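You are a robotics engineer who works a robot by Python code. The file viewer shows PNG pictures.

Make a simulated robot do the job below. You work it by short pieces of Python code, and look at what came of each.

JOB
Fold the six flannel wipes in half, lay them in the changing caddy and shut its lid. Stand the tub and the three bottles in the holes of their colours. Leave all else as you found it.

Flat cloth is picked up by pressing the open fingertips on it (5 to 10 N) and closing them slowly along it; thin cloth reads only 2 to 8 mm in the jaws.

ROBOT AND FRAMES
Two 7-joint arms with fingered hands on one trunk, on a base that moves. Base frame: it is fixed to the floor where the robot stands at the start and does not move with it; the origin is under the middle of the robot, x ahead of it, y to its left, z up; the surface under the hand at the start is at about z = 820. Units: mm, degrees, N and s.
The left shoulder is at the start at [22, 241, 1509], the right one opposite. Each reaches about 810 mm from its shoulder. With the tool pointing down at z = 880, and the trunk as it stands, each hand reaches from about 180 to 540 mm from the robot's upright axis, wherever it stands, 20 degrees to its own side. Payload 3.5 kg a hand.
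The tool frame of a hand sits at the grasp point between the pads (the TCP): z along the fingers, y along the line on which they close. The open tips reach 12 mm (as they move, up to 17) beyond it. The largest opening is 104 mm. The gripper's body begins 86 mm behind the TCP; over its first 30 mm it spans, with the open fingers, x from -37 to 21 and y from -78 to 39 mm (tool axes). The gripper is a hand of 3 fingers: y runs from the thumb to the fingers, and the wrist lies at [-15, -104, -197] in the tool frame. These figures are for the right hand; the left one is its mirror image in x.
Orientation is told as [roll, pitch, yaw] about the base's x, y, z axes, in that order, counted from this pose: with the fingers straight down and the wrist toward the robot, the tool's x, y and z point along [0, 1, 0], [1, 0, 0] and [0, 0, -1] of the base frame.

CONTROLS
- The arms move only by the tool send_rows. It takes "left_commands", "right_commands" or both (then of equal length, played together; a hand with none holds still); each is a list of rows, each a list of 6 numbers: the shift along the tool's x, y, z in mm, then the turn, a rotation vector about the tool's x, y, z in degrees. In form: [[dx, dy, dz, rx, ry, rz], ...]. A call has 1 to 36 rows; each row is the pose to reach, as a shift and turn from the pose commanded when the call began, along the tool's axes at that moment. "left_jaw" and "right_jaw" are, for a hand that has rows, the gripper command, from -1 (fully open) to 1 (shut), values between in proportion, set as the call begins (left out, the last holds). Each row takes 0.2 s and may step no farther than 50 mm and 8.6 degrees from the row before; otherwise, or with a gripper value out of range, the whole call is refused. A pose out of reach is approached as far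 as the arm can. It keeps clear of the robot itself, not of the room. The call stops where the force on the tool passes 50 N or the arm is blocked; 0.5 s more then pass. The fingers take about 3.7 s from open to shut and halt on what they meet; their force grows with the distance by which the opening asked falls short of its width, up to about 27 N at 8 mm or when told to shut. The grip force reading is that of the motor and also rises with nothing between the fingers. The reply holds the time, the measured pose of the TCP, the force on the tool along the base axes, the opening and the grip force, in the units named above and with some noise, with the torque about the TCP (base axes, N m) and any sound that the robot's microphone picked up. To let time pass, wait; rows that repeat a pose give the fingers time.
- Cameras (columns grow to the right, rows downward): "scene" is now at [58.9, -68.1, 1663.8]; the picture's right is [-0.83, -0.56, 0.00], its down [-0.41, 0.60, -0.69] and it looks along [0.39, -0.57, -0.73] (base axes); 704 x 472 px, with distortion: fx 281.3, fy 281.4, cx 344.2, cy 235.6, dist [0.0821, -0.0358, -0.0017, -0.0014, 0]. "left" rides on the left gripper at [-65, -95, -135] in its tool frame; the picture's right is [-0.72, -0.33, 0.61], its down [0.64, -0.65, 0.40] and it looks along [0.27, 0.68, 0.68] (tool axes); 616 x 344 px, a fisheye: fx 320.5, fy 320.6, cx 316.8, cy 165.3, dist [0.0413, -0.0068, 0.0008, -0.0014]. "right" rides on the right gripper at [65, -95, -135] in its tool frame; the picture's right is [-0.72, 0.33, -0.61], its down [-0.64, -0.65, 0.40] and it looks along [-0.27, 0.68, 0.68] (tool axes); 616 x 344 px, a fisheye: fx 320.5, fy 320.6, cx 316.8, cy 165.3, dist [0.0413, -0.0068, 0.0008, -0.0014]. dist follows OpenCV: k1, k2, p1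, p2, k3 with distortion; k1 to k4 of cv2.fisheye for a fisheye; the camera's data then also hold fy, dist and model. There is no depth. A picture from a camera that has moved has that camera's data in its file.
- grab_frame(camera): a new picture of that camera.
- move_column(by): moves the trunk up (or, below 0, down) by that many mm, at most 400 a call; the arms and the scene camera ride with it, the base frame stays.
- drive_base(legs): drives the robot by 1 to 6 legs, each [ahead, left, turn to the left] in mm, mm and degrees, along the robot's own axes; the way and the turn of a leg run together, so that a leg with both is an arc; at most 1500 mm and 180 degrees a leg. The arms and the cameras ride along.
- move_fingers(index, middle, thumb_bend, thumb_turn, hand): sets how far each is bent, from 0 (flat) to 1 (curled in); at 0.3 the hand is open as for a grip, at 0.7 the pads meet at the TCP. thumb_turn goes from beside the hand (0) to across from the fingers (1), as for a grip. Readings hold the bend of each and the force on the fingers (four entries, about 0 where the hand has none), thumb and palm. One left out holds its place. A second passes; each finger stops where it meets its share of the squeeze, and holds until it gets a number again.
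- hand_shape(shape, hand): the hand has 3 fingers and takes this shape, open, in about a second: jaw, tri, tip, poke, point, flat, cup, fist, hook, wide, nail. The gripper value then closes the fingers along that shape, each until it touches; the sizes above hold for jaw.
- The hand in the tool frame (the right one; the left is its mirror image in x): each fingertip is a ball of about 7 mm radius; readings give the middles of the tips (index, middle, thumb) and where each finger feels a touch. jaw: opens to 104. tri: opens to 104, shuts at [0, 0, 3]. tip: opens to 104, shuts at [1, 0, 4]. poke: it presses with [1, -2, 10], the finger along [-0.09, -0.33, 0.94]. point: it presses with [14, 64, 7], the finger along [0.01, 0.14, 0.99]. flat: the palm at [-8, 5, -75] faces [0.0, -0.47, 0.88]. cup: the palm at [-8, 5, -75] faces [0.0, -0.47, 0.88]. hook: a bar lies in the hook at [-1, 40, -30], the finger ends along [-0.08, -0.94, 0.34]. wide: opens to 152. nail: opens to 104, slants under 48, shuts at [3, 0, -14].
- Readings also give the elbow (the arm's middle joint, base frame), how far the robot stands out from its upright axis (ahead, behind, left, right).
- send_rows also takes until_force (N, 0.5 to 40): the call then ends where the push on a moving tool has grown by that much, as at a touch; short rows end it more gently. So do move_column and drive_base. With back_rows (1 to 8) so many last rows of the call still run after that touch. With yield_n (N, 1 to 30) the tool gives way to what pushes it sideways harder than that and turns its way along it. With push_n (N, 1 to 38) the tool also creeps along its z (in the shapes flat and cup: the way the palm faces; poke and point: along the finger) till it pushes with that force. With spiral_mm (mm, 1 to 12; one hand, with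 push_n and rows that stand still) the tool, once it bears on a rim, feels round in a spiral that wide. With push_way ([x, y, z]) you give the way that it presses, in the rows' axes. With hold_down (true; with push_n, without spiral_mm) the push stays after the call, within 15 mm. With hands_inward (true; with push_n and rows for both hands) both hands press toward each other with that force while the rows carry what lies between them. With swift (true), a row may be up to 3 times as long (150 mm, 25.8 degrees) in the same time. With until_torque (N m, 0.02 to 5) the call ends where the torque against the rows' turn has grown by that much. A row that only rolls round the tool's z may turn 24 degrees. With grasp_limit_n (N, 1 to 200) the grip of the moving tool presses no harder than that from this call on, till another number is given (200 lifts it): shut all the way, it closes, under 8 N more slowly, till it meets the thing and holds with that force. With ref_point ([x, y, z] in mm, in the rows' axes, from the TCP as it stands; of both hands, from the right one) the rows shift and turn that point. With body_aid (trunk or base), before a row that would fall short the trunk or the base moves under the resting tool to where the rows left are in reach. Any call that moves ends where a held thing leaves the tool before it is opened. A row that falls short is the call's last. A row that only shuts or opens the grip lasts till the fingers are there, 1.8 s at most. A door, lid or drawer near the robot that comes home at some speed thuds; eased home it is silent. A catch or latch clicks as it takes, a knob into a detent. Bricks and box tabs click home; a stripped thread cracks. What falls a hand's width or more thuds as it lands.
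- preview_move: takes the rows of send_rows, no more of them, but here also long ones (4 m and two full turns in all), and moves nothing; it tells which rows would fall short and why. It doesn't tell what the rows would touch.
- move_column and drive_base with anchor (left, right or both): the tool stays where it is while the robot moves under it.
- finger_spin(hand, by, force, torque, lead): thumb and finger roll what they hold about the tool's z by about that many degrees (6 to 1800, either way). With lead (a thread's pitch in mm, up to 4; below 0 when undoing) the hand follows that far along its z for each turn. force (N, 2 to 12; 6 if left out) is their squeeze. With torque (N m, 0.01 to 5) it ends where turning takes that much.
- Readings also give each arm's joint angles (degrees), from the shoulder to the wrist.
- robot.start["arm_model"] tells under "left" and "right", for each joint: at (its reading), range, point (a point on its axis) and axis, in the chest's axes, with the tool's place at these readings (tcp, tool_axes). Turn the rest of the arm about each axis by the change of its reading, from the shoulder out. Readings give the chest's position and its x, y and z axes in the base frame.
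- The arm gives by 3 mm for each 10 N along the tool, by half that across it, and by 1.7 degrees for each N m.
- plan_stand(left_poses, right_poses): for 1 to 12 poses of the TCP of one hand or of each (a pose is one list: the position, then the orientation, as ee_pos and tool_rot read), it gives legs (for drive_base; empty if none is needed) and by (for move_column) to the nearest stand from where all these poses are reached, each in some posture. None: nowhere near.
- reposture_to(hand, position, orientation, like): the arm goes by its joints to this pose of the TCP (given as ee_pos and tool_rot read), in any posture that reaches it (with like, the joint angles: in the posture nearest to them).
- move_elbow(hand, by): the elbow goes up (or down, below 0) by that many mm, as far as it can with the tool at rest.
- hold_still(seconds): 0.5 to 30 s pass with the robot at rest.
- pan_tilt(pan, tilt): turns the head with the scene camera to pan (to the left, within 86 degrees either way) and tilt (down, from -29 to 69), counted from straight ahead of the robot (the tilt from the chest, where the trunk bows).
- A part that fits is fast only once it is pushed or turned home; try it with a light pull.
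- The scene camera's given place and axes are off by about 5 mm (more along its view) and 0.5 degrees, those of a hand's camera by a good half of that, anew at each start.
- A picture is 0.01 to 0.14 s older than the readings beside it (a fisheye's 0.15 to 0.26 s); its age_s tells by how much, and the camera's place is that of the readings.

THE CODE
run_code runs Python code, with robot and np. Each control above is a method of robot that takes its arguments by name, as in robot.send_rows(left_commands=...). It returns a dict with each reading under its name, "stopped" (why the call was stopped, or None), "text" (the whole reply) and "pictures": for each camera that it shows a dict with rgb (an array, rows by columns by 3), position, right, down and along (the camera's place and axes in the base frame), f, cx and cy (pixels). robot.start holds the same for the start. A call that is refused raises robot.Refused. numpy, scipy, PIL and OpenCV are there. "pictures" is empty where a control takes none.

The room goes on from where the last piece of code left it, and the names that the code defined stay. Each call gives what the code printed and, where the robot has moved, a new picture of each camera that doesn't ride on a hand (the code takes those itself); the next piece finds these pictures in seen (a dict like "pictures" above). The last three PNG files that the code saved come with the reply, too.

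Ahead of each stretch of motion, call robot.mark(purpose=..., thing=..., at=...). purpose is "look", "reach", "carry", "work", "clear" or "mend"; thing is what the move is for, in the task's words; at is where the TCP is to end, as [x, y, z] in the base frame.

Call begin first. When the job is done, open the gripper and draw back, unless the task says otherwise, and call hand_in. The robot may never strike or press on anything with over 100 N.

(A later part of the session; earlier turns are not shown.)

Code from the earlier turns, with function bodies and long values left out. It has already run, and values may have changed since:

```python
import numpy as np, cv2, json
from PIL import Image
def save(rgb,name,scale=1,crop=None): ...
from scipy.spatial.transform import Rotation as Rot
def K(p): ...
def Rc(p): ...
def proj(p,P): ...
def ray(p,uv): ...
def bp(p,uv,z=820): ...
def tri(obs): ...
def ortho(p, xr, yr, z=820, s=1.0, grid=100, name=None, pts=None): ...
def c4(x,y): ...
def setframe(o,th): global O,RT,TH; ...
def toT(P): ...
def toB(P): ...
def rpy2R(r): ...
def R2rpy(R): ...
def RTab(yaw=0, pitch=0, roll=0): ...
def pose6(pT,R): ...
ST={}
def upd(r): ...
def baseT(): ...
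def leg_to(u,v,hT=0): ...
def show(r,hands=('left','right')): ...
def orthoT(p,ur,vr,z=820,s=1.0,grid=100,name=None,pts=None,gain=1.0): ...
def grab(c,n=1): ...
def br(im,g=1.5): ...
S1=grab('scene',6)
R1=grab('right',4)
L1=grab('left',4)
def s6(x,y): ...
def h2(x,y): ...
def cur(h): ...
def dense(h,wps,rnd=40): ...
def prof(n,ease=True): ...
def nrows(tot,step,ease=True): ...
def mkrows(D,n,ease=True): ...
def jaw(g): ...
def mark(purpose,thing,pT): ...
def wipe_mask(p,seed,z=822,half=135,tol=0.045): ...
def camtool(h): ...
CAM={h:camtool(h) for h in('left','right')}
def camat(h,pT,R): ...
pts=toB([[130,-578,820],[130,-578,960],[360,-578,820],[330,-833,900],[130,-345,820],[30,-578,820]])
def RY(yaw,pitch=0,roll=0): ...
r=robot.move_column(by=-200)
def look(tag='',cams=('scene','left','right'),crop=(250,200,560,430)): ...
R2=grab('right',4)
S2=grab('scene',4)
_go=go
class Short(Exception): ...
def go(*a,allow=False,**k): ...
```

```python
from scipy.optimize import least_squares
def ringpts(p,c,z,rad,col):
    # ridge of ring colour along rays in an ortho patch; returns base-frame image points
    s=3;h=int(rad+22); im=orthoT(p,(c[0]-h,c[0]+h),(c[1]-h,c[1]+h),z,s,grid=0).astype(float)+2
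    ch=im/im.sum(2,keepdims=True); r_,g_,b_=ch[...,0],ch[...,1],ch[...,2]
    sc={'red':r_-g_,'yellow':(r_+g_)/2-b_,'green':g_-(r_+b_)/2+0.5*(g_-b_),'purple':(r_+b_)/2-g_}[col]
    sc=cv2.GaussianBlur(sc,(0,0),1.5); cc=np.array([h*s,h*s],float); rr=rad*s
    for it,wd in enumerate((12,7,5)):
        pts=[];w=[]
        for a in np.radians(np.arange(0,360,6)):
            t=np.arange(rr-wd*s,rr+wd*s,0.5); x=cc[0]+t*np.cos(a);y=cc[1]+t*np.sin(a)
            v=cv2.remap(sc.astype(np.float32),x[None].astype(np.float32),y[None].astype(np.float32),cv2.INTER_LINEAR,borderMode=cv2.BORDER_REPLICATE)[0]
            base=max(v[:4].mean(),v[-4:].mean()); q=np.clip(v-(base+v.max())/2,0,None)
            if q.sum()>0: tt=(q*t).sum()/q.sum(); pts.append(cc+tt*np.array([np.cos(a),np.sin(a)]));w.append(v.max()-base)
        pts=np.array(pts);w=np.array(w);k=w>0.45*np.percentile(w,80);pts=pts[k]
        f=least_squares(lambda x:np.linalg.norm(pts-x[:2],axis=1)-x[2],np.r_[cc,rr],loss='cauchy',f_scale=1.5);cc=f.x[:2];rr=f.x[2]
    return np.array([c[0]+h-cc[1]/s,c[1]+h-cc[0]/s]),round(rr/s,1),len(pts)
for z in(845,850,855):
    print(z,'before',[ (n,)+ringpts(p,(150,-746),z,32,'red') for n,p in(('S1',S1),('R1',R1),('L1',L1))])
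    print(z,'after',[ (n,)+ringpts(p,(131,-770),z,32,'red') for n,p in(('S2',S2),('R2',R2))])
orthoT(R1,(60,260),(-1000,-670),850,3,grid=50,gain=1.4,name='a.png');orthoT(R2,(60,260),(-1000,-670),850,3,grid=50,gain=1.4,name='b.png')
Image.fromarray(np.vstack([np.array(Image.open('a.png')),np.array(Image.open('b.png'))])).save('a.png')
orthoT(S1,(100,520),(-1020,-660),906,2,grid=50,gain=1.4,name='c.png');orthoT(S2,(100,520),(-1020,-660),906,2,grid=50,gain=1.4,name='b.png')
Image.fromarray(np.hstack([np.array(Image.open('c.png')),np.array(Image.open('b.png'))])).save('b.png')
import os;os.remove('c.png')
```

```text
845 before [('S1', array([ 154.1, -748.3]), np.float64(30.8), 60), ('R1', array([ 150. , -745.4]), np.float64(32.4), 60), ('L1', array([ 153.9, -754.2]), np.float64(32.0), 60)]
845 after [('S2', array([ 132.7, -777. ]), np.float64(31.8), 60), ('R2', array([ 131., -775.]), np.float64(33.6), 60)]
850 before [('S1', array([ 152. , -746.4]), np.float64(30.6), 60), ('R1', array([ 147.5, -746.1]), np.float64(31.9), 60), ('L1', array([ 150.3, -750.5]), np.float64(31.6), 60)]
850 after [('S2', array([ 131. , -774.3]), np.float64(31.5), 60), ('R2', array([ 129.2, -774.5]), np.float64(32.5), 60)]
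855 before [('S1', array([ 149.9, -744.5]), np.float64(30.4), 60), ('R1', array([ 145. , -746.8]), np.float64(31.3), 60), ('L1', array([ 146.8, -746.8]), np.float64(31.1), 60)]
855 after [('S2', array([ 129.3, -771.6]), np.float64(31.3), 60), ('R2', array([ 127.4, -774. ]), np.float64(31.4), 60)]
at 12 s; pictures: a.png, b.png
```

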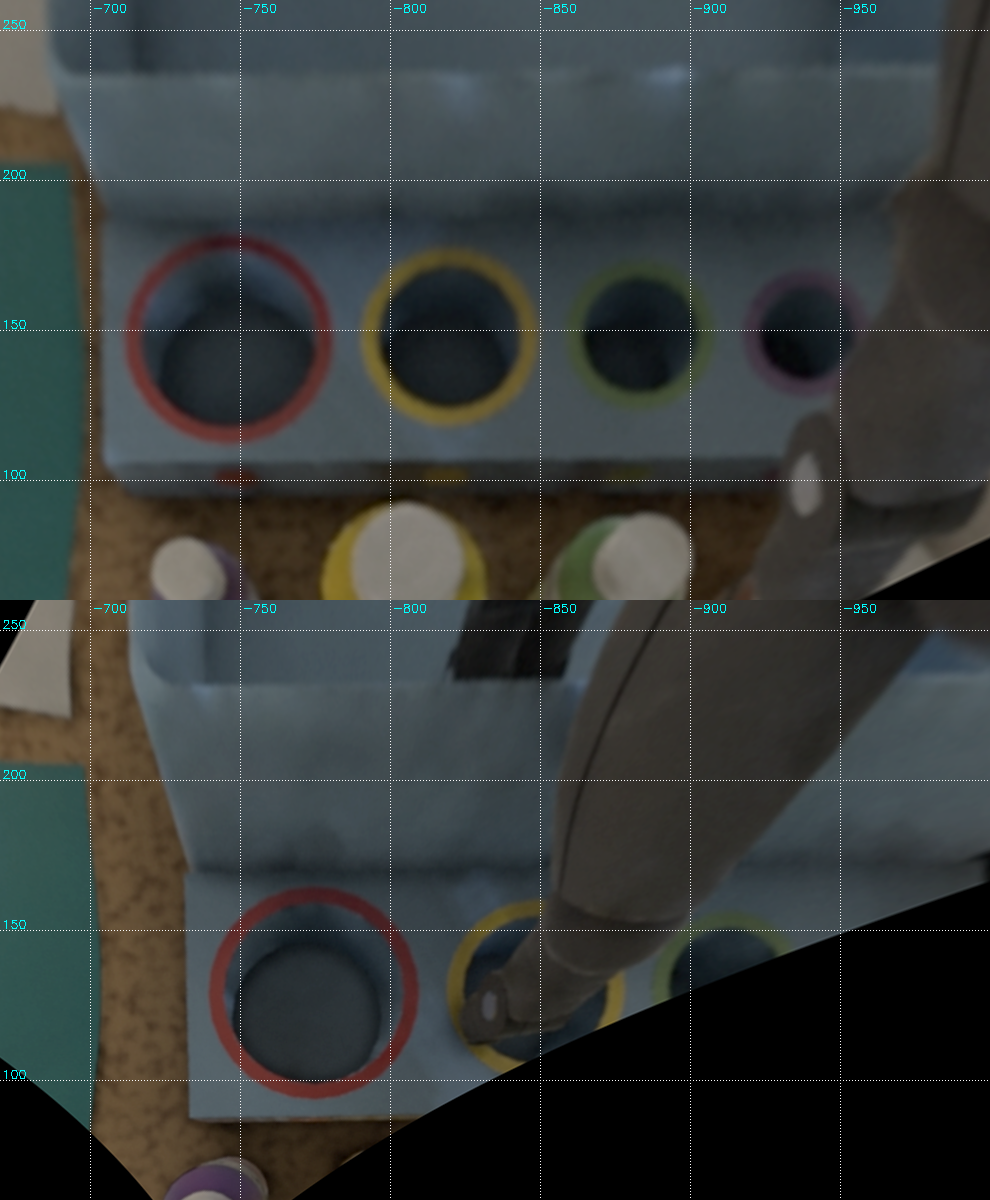

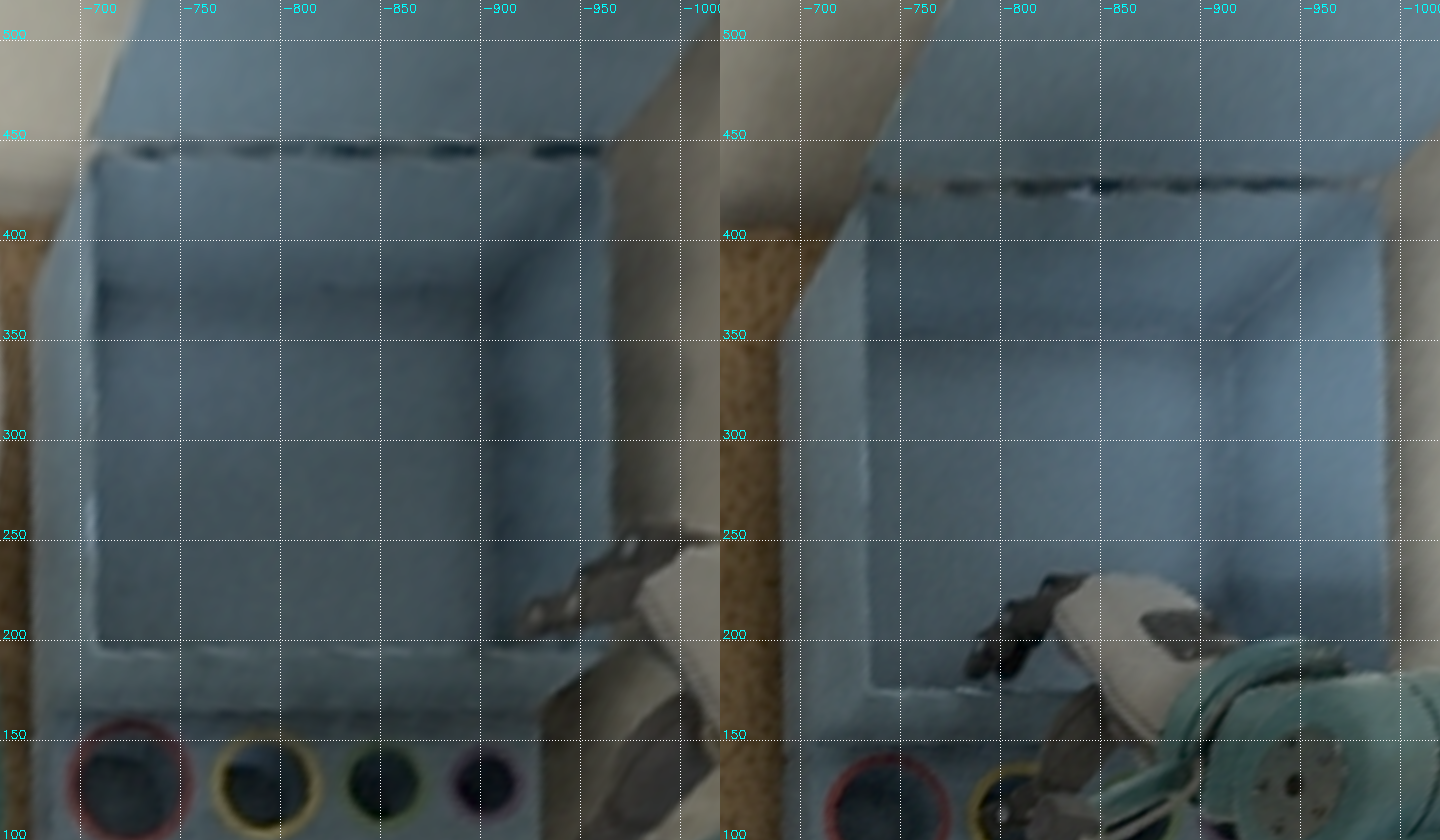

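```python
mark('mend','changing caddy',[190,-799,884])
r=go(right=[([168,-827,884],RY(0)),([172,-829,884],RY(0))],step=14,rnd=5,rj=1,hold=10)
print(ST['right_fingertips'],ST['right_finger forces'])
```

```text
t 15.1 stopped None base [-194.6 -428.6    0.3] chest z 1320.2 out [410.0, 240.0, 360.0, 500.0]
  right T [ 171.4 -828.4  884. ] rpyT [-0.  -1.4  0.2] F [-2.9 -1.1 -0.2] gap 0.8 grip 27.0 elbowT [-217.3 -857.  1091. ]
  > left_mean force: [-0.7, -0.55, -0.14]
  > right_mean force: [-0.74, 0.13, -0.04]
[[6.2, 4.0, 3.0], [-9.8, 5.6, 2.3], [-0.1, -7.8, 1.8]] [14.4, 8.3, 0.0, 0.0, 24.4, 0.0]
at 15 s; pictures: scene
```

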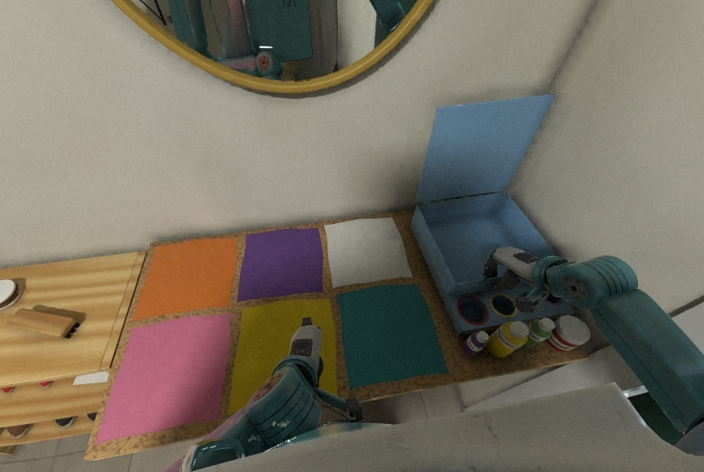

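```python
r=go(right=[([189,-798,884],RY(0))],step=6,until_force=15)
S3=grab('scene',3);R3=grab('right',3)
print([ (n,)+ringpts(p,(146,-746),854,31,'red') for n,p in(('S',S3),('R',R3))])
orthoT(S3,(0,520),(-1020,-660),906,2,grid=50,gain=1.4,name='a.png')
save(br(R3['rgb']),'b.png',2)
```

```text
t 17.3 stopped None base [-194.7 -428.5    0.3] chest z 1320.2 out [430.0, 240.0, 360.0, 480.0]
  right T [ 189.9 -798.1  884. ] rpyT [ 0.2  0.1 -0.1] F [-1.3 -2.3 -0.2] gap 0.6 grip 26.9 elbowT [-192.1 -843.8 1075. ]
[('S', array([ 154.9, -737.9]), np.float64(31.2), 60), ('R', array([ 149.5, -737.4]), np.float64(31.9), 60)]
at 17 s; pictures: scene, a.png, b.png
```

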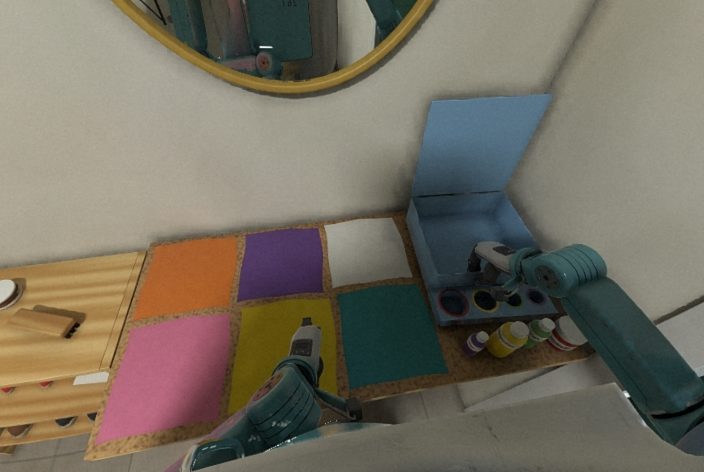

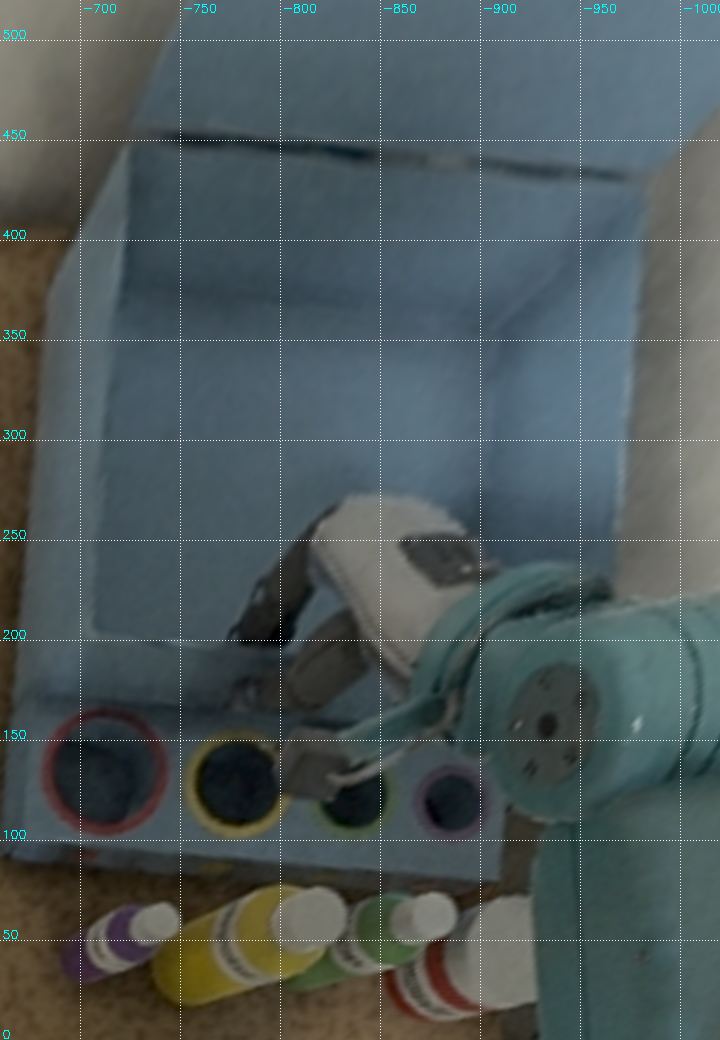

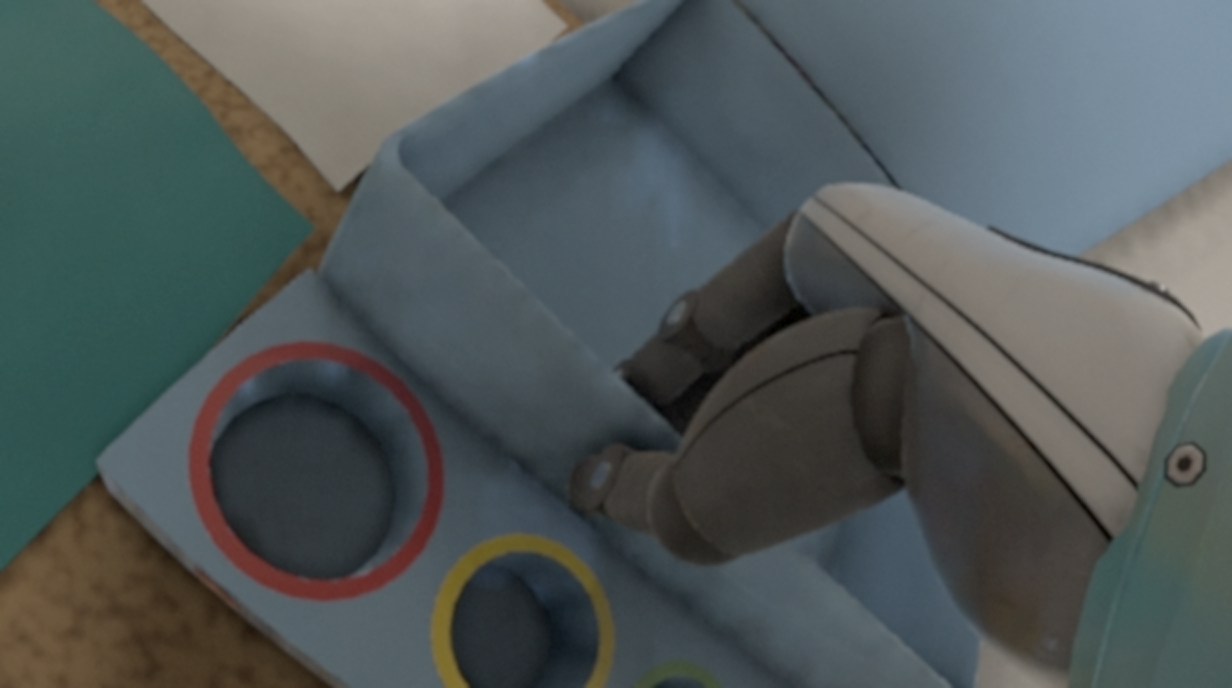

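```python
r=go(right=[([189,-798,884],RY(8))],step=10,until_force=15)
S3=grab('scene',3);R3=grab('right',3)
print([ (n,)+ringpts(p,(146,-744),854,31,'red') for n,p in(('S',S3),('R',R3))],[ (n,)+ringpts(p,(146,-817),854,26,'yellow') for n,p in(('S',S3),('R',R3))])
orthoT(S3,(0,520),(-1020,-660),906,2,grid=50,gain=1.4,name='a.png')
```

```text
t 19.0 stopped None base [-194.6 -428.6    0.3] chest z 1320.2 out [430.0, 240.0, 360.0, 500.0]
  right T [ 189.6 -798.   884.1] rpyT [ 0.  -0.2  8. ] F [ 2.1 -0.8  0. ] gap 0.1 grip 27.2 elbowT [-190.2 -863.2 1089. ]
[('S', array([ 154.9, -736.7]), np.float64(31.2), 60), ('R', array([ 149.2, -737.3]), np.float64(31.8), 60)] [('S', array([ 148.7, -809.8]), np.float64(22.8), 38), ('R', array([ 144.2, -809.9]), np.float64(26.3), 45)]
at 19 s; pictures: scene, a.png
```

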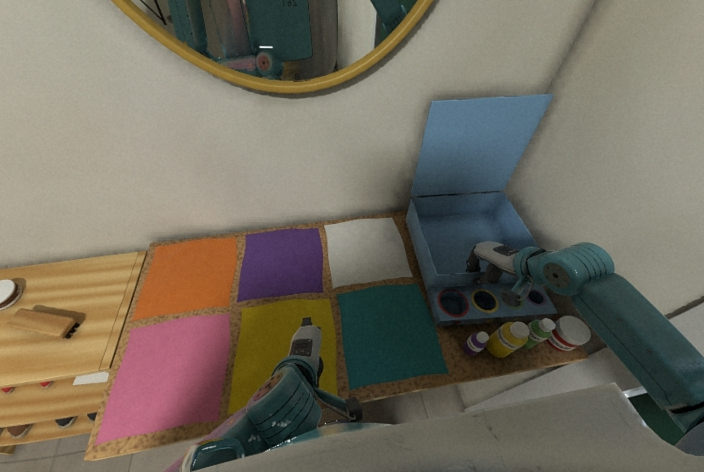

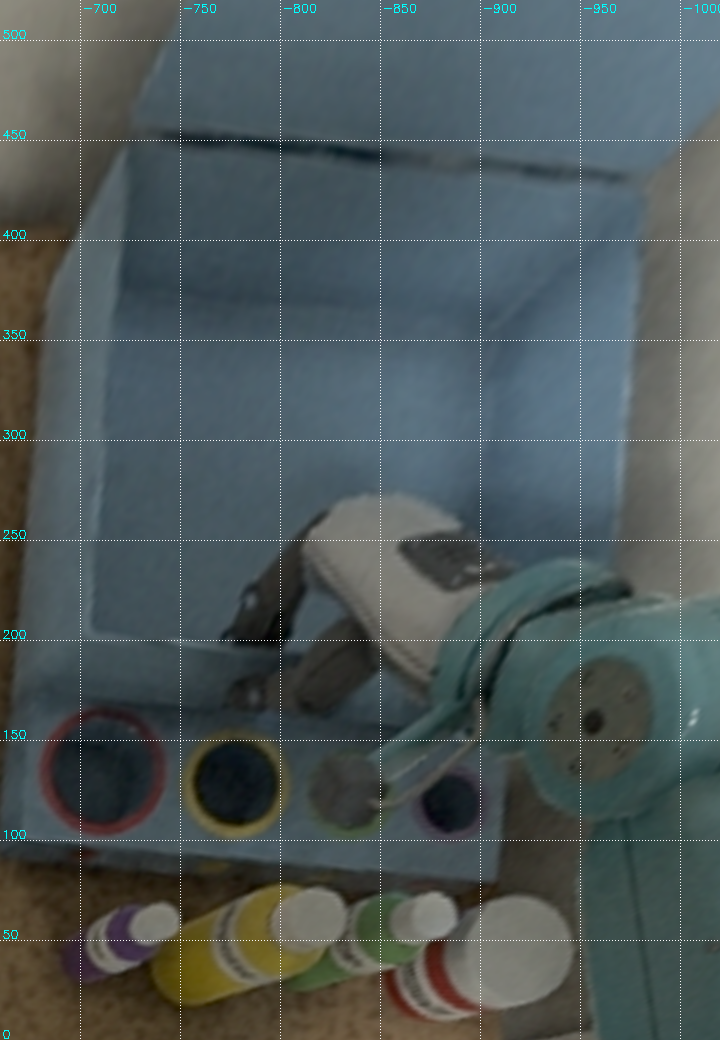

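```python
def go(right=None,left=None,step=42,rj=None,lj=None,rnd=40,hold=0,pre=0,ease=True,prev=False,quiet=False,allow=False,check=True,**kw):
    Ds={h:dense(h,w,rnd) for h,w in(('right',right),('left',left)) if w is not None}
    n=max(nrows(D[0][-1],step,ease) for D in Ds.values())
    a={h+'_commands':mkrows(D,n,ease) for h,D in Ds.items()}
    for k in a: a[k]=[[0.]*6]*pre+a[k]+[a[k][-1]]*hold
    if prev or check:
        r=robot.preview_move(**a); ok='every row is in reach' in r['text']
        if prev: print(n,'rows:',r['text'].split('\n')[0] if ok else r['text']); return ok
        if not ok: print(r['text']); raise Short('preview short; nothing moved')
    if rj is not None: a['right_jaw']=float(rj)
    if lj is not None: a['left_jaw']=float(lj)
    r=robot.send_rows(**a,**kw)
    if quiet: upd(r)
    else: show(r,list(Ds))
    bad=('out of reach' in r['text']) or (r['stopped'] and 'until_force' not in kw)
    if bad and not allow:
        print(r['text'][:500]); raise Short('move ended short')
    return r
RP=[([189,-798,950],RY(4)),([150,-640,950],RY(0)),([130,-579,900],RY(0)),([130,-579,850],RY(0))]
for LP in ([([110,-350,900],RY(-15,-5)),([70,-170,960],RY(-55,-20))],[([110,-330,900],RY(-6,0)),([90,-150,960],RY(-55,-20))]):
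    go(right=RP,left=LP,prev=True)
    print(proj(camat('left',*LP[-1]),pts).round().astype(int).tolist())
```

```text
11 rows: every row is in reach
[[435, 61], [384, -4], [341, 109], [357, 20], [419, 166], [487, 36]]
12 rows: every row is in reach
[[446, 50], [396, -15], [351, 100], [364, 13], [435, 149], [497, 25]]
at 19 s; pictures: scene
```

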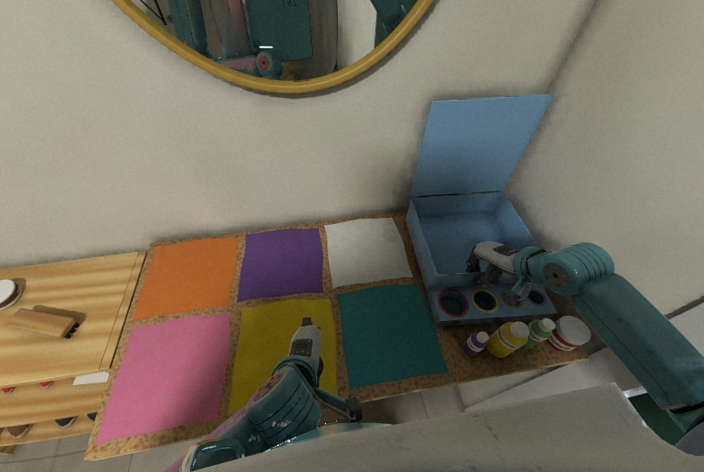

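```python
mark('reach','teal flannel wipe',[130,-579,835])
r=go(right=RP,left=[([110,-350,900],RY(-15,-5)),([70,-170,960],RY(-65,-25))],rj=jaw(70),pre=2,step=38)
r=go(right=[([130,-579,822],RY(0))],step=5,until_force=5)
print(ST['right_fingertips'],ST['right_finger forces'])
P=look()
```

```text
t 23.8 stopped None base [-194.7 -428.5    0.3] chest z 1320.4 out [390.0, 240.0, 610.0, 380.0]
  right T [ 128.8 -578.5  851.2] rpyT [-0.1  0.3  0.2] F [0.3 0.1 0.3] gap 68.7 grip 0.1 elbowT [-210.4 -742.6 1031. ]
  left T [  69.2 -169.6  960.5] rpyT [  0.1 -25.2 -65.1] F [-1.3 -0.7 -1.4] gap 103.6 grip 0.1 elbowT [-164.5  112.7 1283. ]
t 25.8 stopped stopped in row 7 (right hand): the force on the tool changed by as much as was asked; the commanded pose now lies on the row's line, as far along as the tool got base [-194.6 -428.6    0.3] chest z 1320.4 out [400.0, 240.0, 610.0, 380.0]
  right T [ 130.7 -578.8  832.1] rpyT [-0.2 -0.2 -0.3] F [ 0.  -0.8  0.8] gap 68.7 grip 0.1 elbowT [-212.6 -739.1 1031. ]
[[6.1, 41.7, 3.8], [-10.9, 41.9, 4.3], [-0.7, -43.3, 3.3]] [0.1, 0.0, 0.1, 0.0, 0.1, 0.0]
at 26 s; pictures: scene, s.png, left.png, right.png
```

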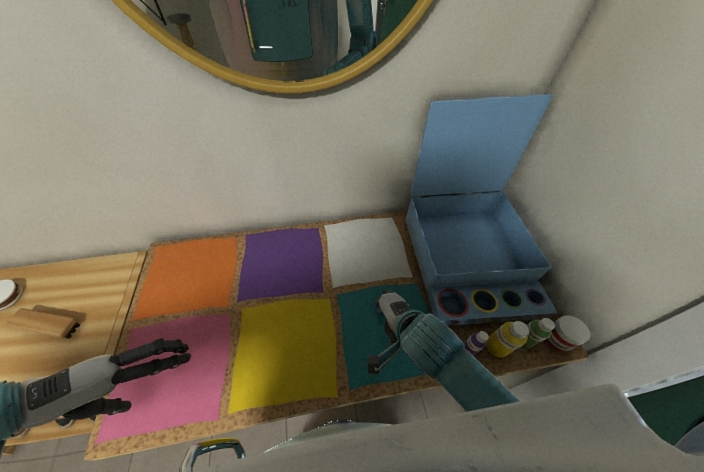

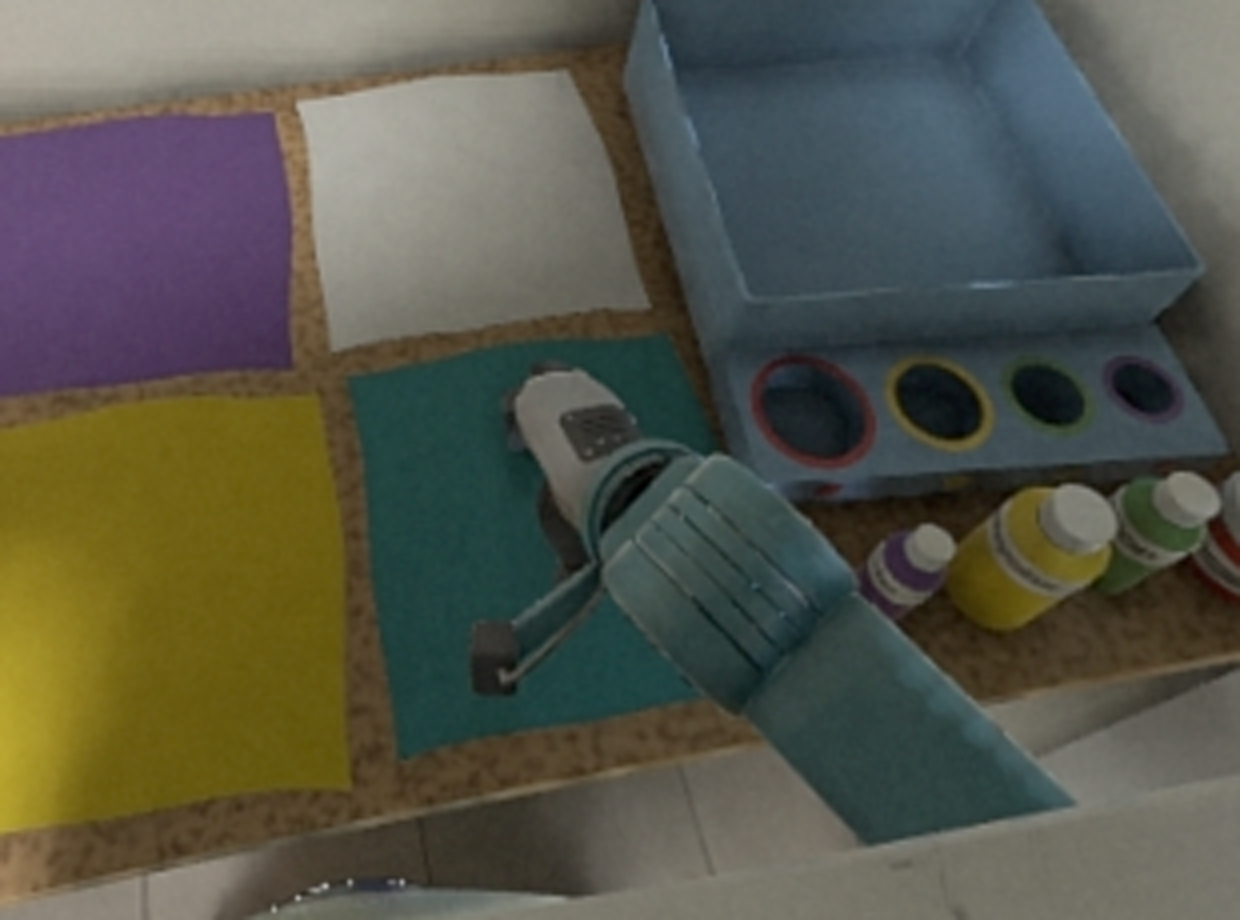

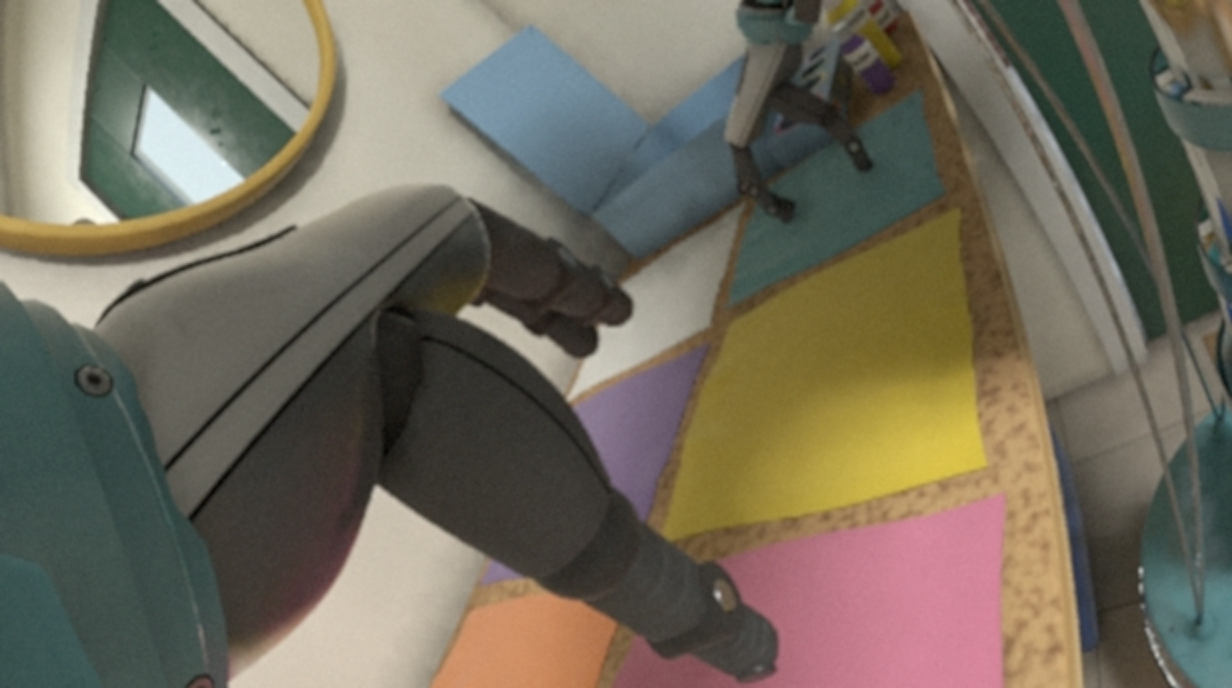

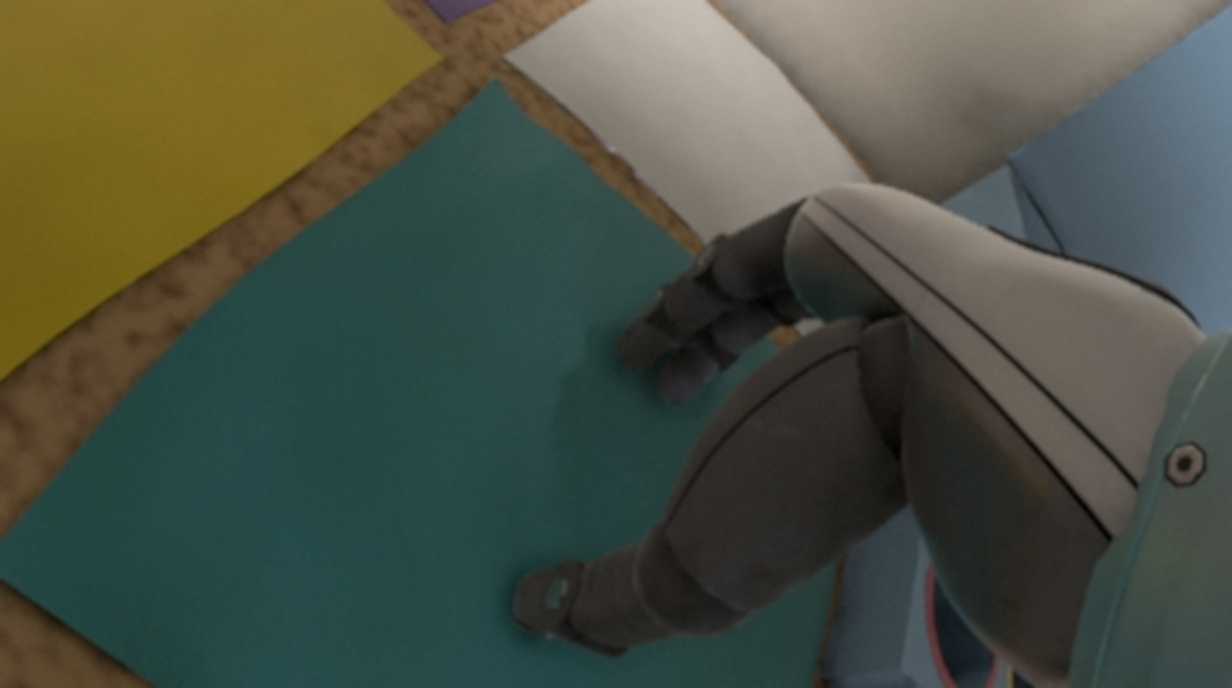

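```python
Z6=[0.]*6
mark('work','teal flannel wipe',[130,-579,830])
r=robot.send_rows(right_commands=[Z6]*3,push_n=7);show(r,['right']);print(ST['right_finger forces'])
r=robot.send_rows(right_commands=[Z6]*14,right_jaw=1,push_n=7);show(r,['right']);print(ST['right_finger forces'],ST['right_fingertips'])
P=look()
```

```text
t 26.7 stopped None base [-194.6 -428.6    0.3] chest z 1320.5 out [400.0, 240.0, 610.0, 380.0]
  right T [ 130.8 -578.7  832.1] rpyT [-0.3 -0.6 -0.3] F [ 0.3 -1.3  8.6] gap 68.7 grip 0.0 elbowT [-213.5 -739.4 1031. ]
  > left_mean force: [-1.53, -0.32, -1.46]
  > right_mean force: [-0.66, -0.74, 5.63]
[0.0, 0.0, 0.1, 0.1, 0.1, 0.1]
t 33.0 stopped None base [-194.6 -428.6    0.3] chest z 1320.5 out [370.0, 240.0, 610.0, 380.0]
  right T [ 131.8 -579.9  833.9] rpyT [-0.2 -0.5 -0.4] F [-0.2 -3.3  7.9] gap 0.0 grip 26.8 elbowT [-212.6 -739.1 1031. ]
  > left_mean force: [-1.36, -0.58, -1.47]
  > right_mean force: [0.0, -0.19, 8.14]
[0.1, 0.0, 0.1, 0.0, 0.0, 0.1] [[8.7, 8.1, 5.7], [-8.1, 2.3, 3.7], [4.0, -6.0, 1.0]]
at 33 s; pictures: scene, s.png, left.png, right.png
```

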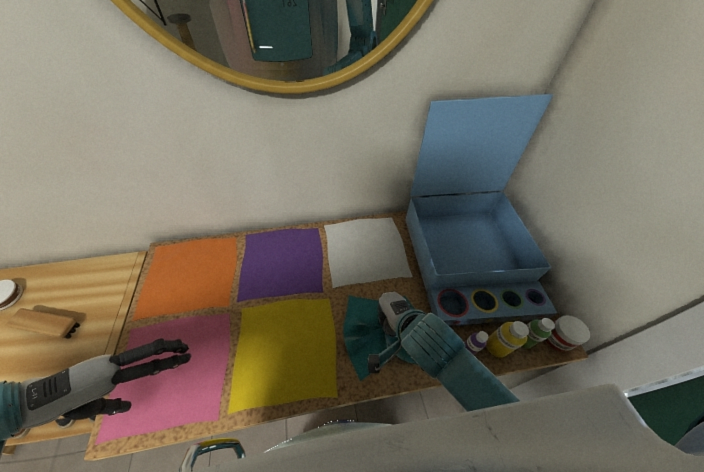

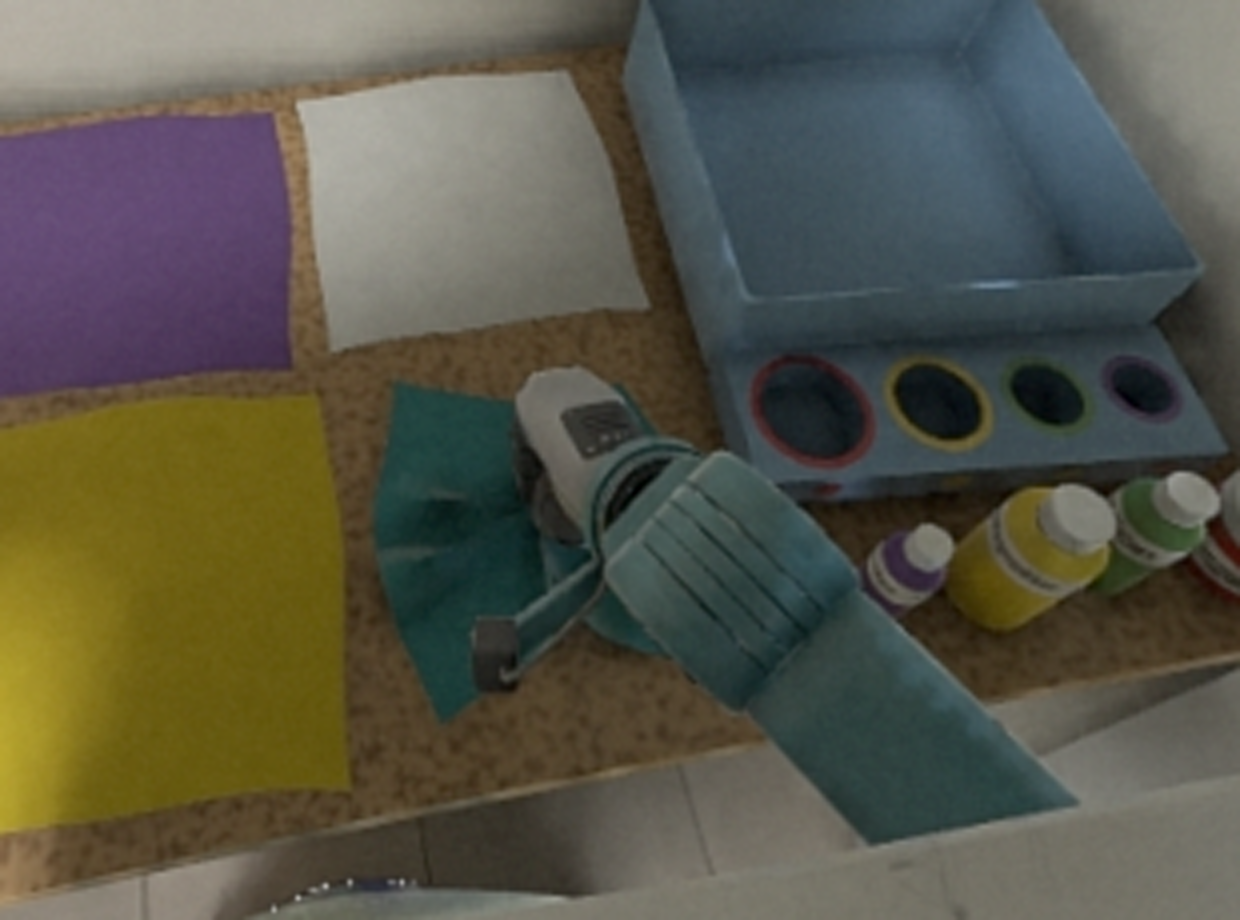

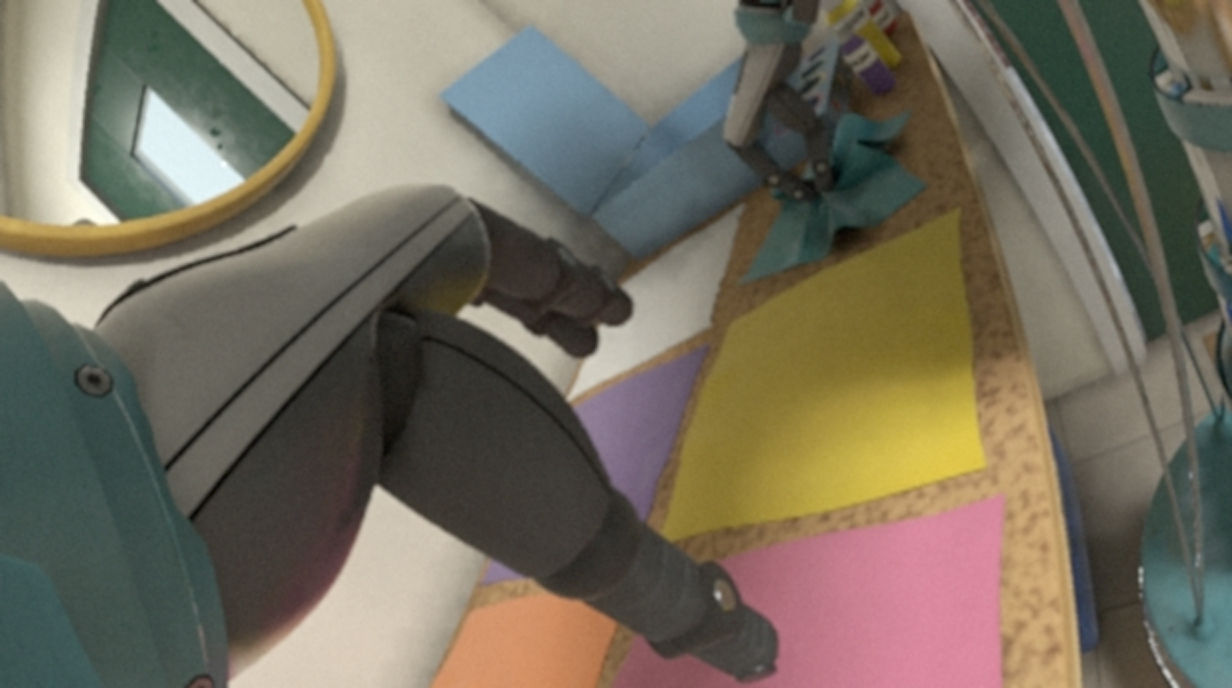

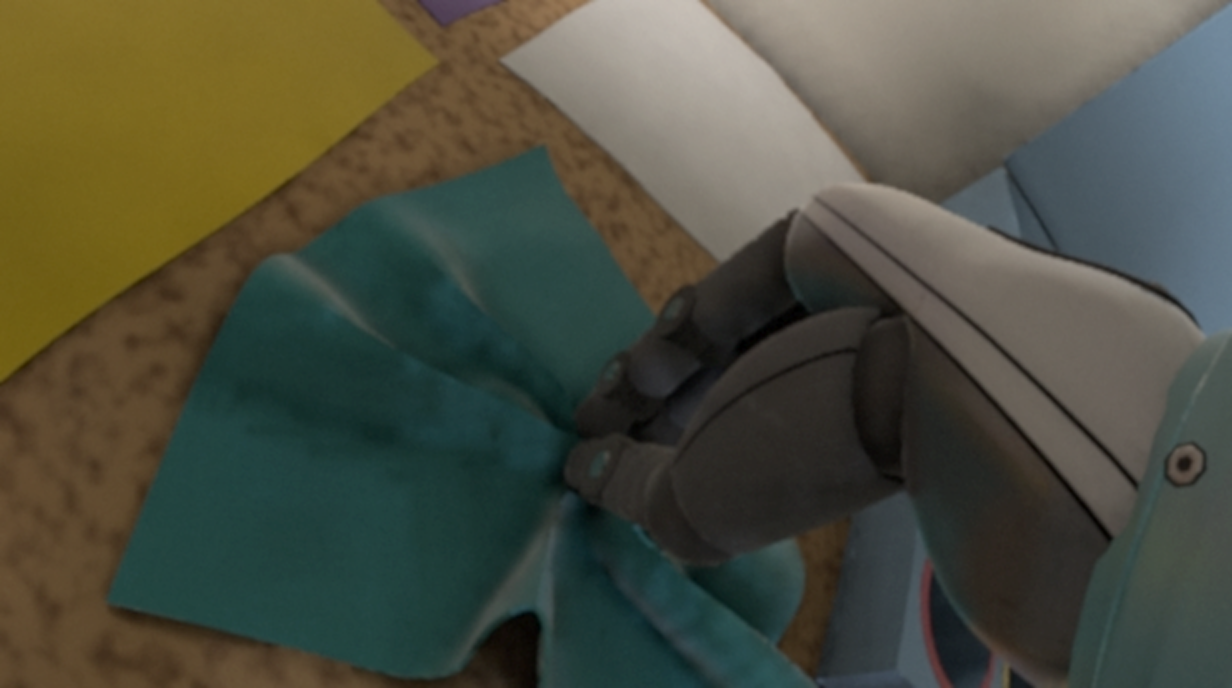

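```python
mark('mend','teal flannel wipe',[131,-579,832])
r=robot.send_rows(right_commands=[Z6]*10,right_jaw=jaw(76),push_n=6);show(r,['right']);print(ST['right_finger forces'],ST['right_fingertips'])
P=look()
```

```text
t 35.9 stopped None base [-194.7 -428.5    0.3] chest z 1320.4 out [390.0, 240.0, 610.0, 380.0]
  right T [ 130.8 -578.1  832.3] rpyT [-0.1 -0.2 -0.3] F [1.2 0.5 6.5] gap 39.9 grip 0.5 elbowT [-212.9 -738.2 1031. ]
  > left_mean force: [-1.17, -0.17, -1.41]
  > right_mean force: [-0.47, 0.34, 6.02]
[0.0, 0.0, 0.0, 0.0, 0.1, 0.0] [[6.1, 27.0, 3.6], [-11.6, 25.9, 4.0], [-0.4, -27.9, 3.0]]
at 36 s; pictures: scene, s.png, left.png, right.png
```

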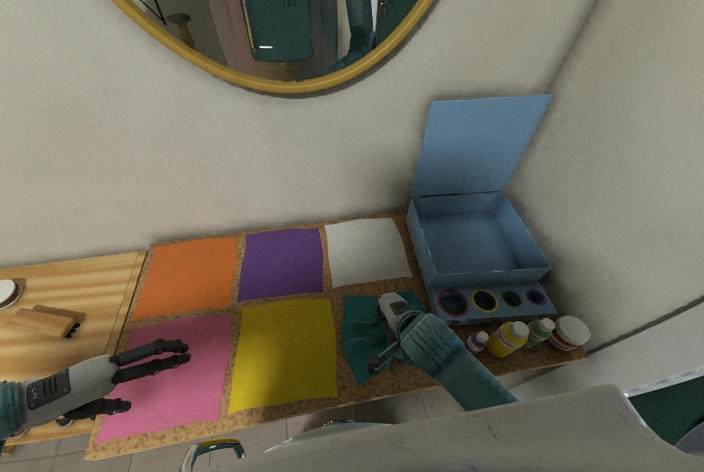

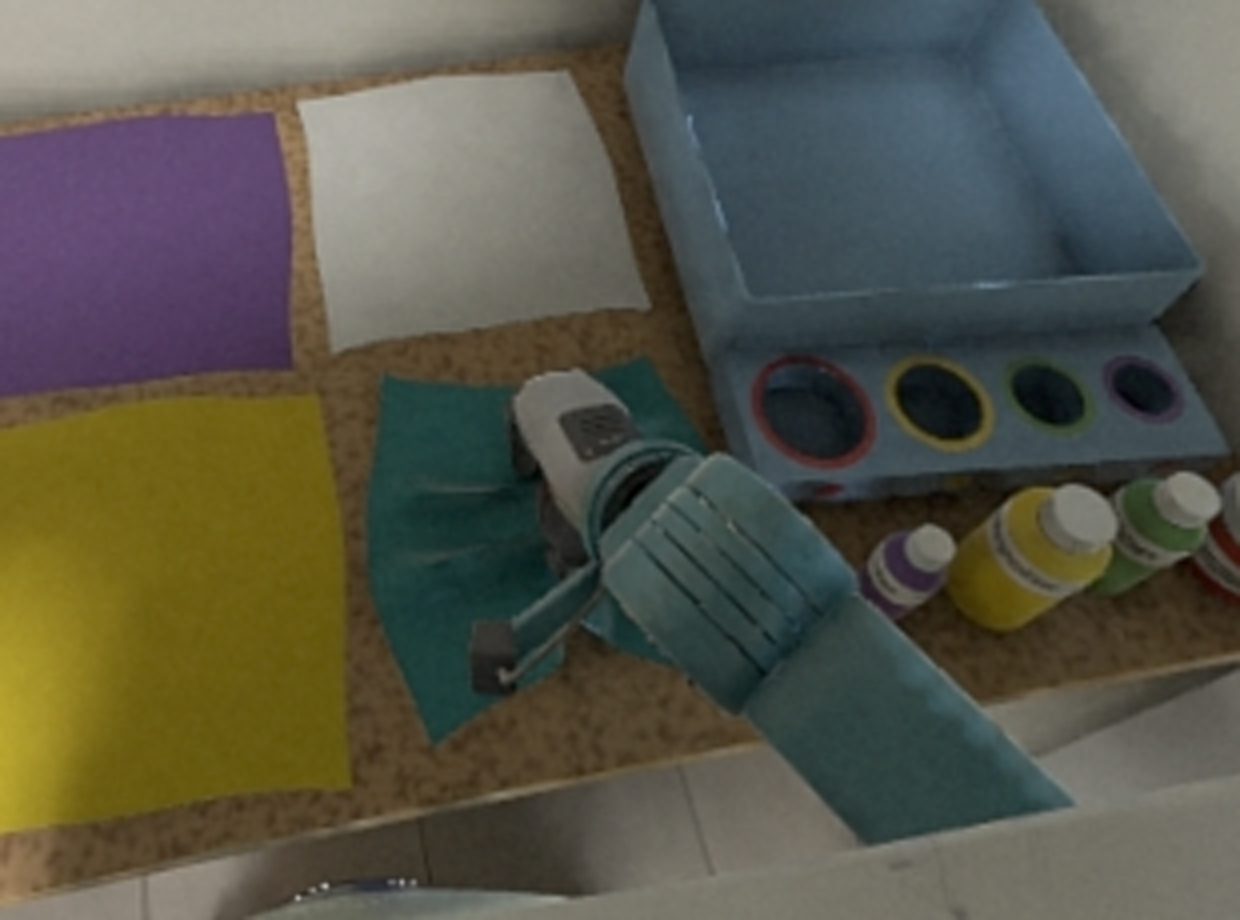

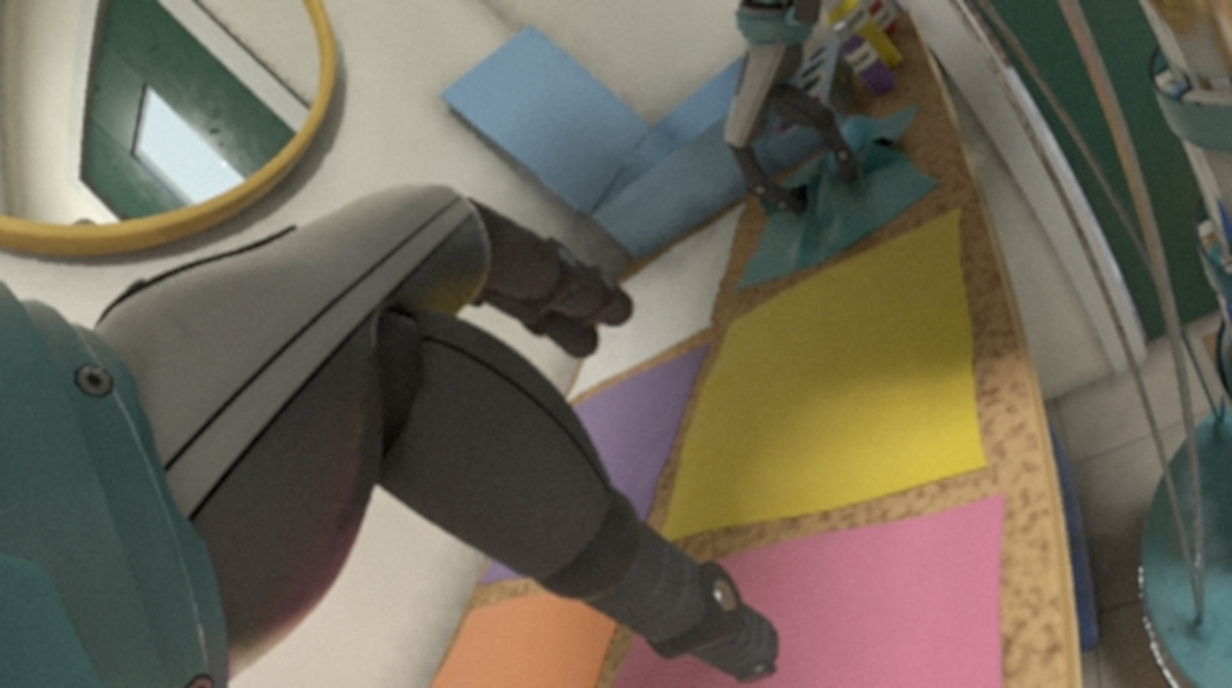

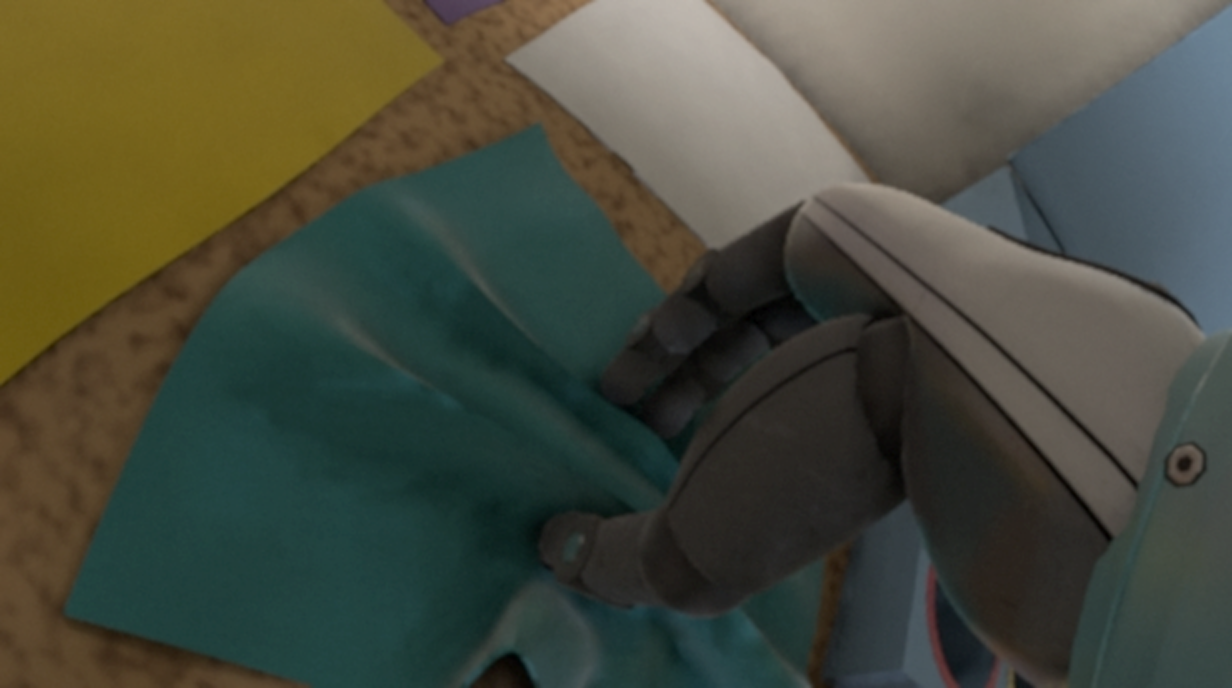

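```python
r=robot.send_rows(right_commands=[Z6]*10,right_jaw=jaw(80),push_n=6);show(r,['right']);print(ST['right_finger forces'],ST['right_fingertips'])
P=look()
```

```text
t 38.7 stopped None base [-194.7 -428.5    0.3] chest z 1320.5 out [390.0, 240.0, 610.0, 380.0]
  right T [ 130.9 -578.1  832.2] rpyT [-0.1 -0.2 -0.3] F [0.8 0.6 6.5] gap 60.6 grip 0.8 elbowT [-212.9 -738.2 1031. ]
  > left_mean force: [-1.07, 0.07, -1.4]
  > right_mean force: [-0.5, 0.16, 6.0]
[0.1, 0.0, 0.0, 0.1, 0.0, 0.0] [[6.4, 36.1, 4.0], [-10.7, 36.1, 4.2], [0.3, -38.8, 2.5]]
at 39 s; pictures: scene, s.png, left.png, right.png
```

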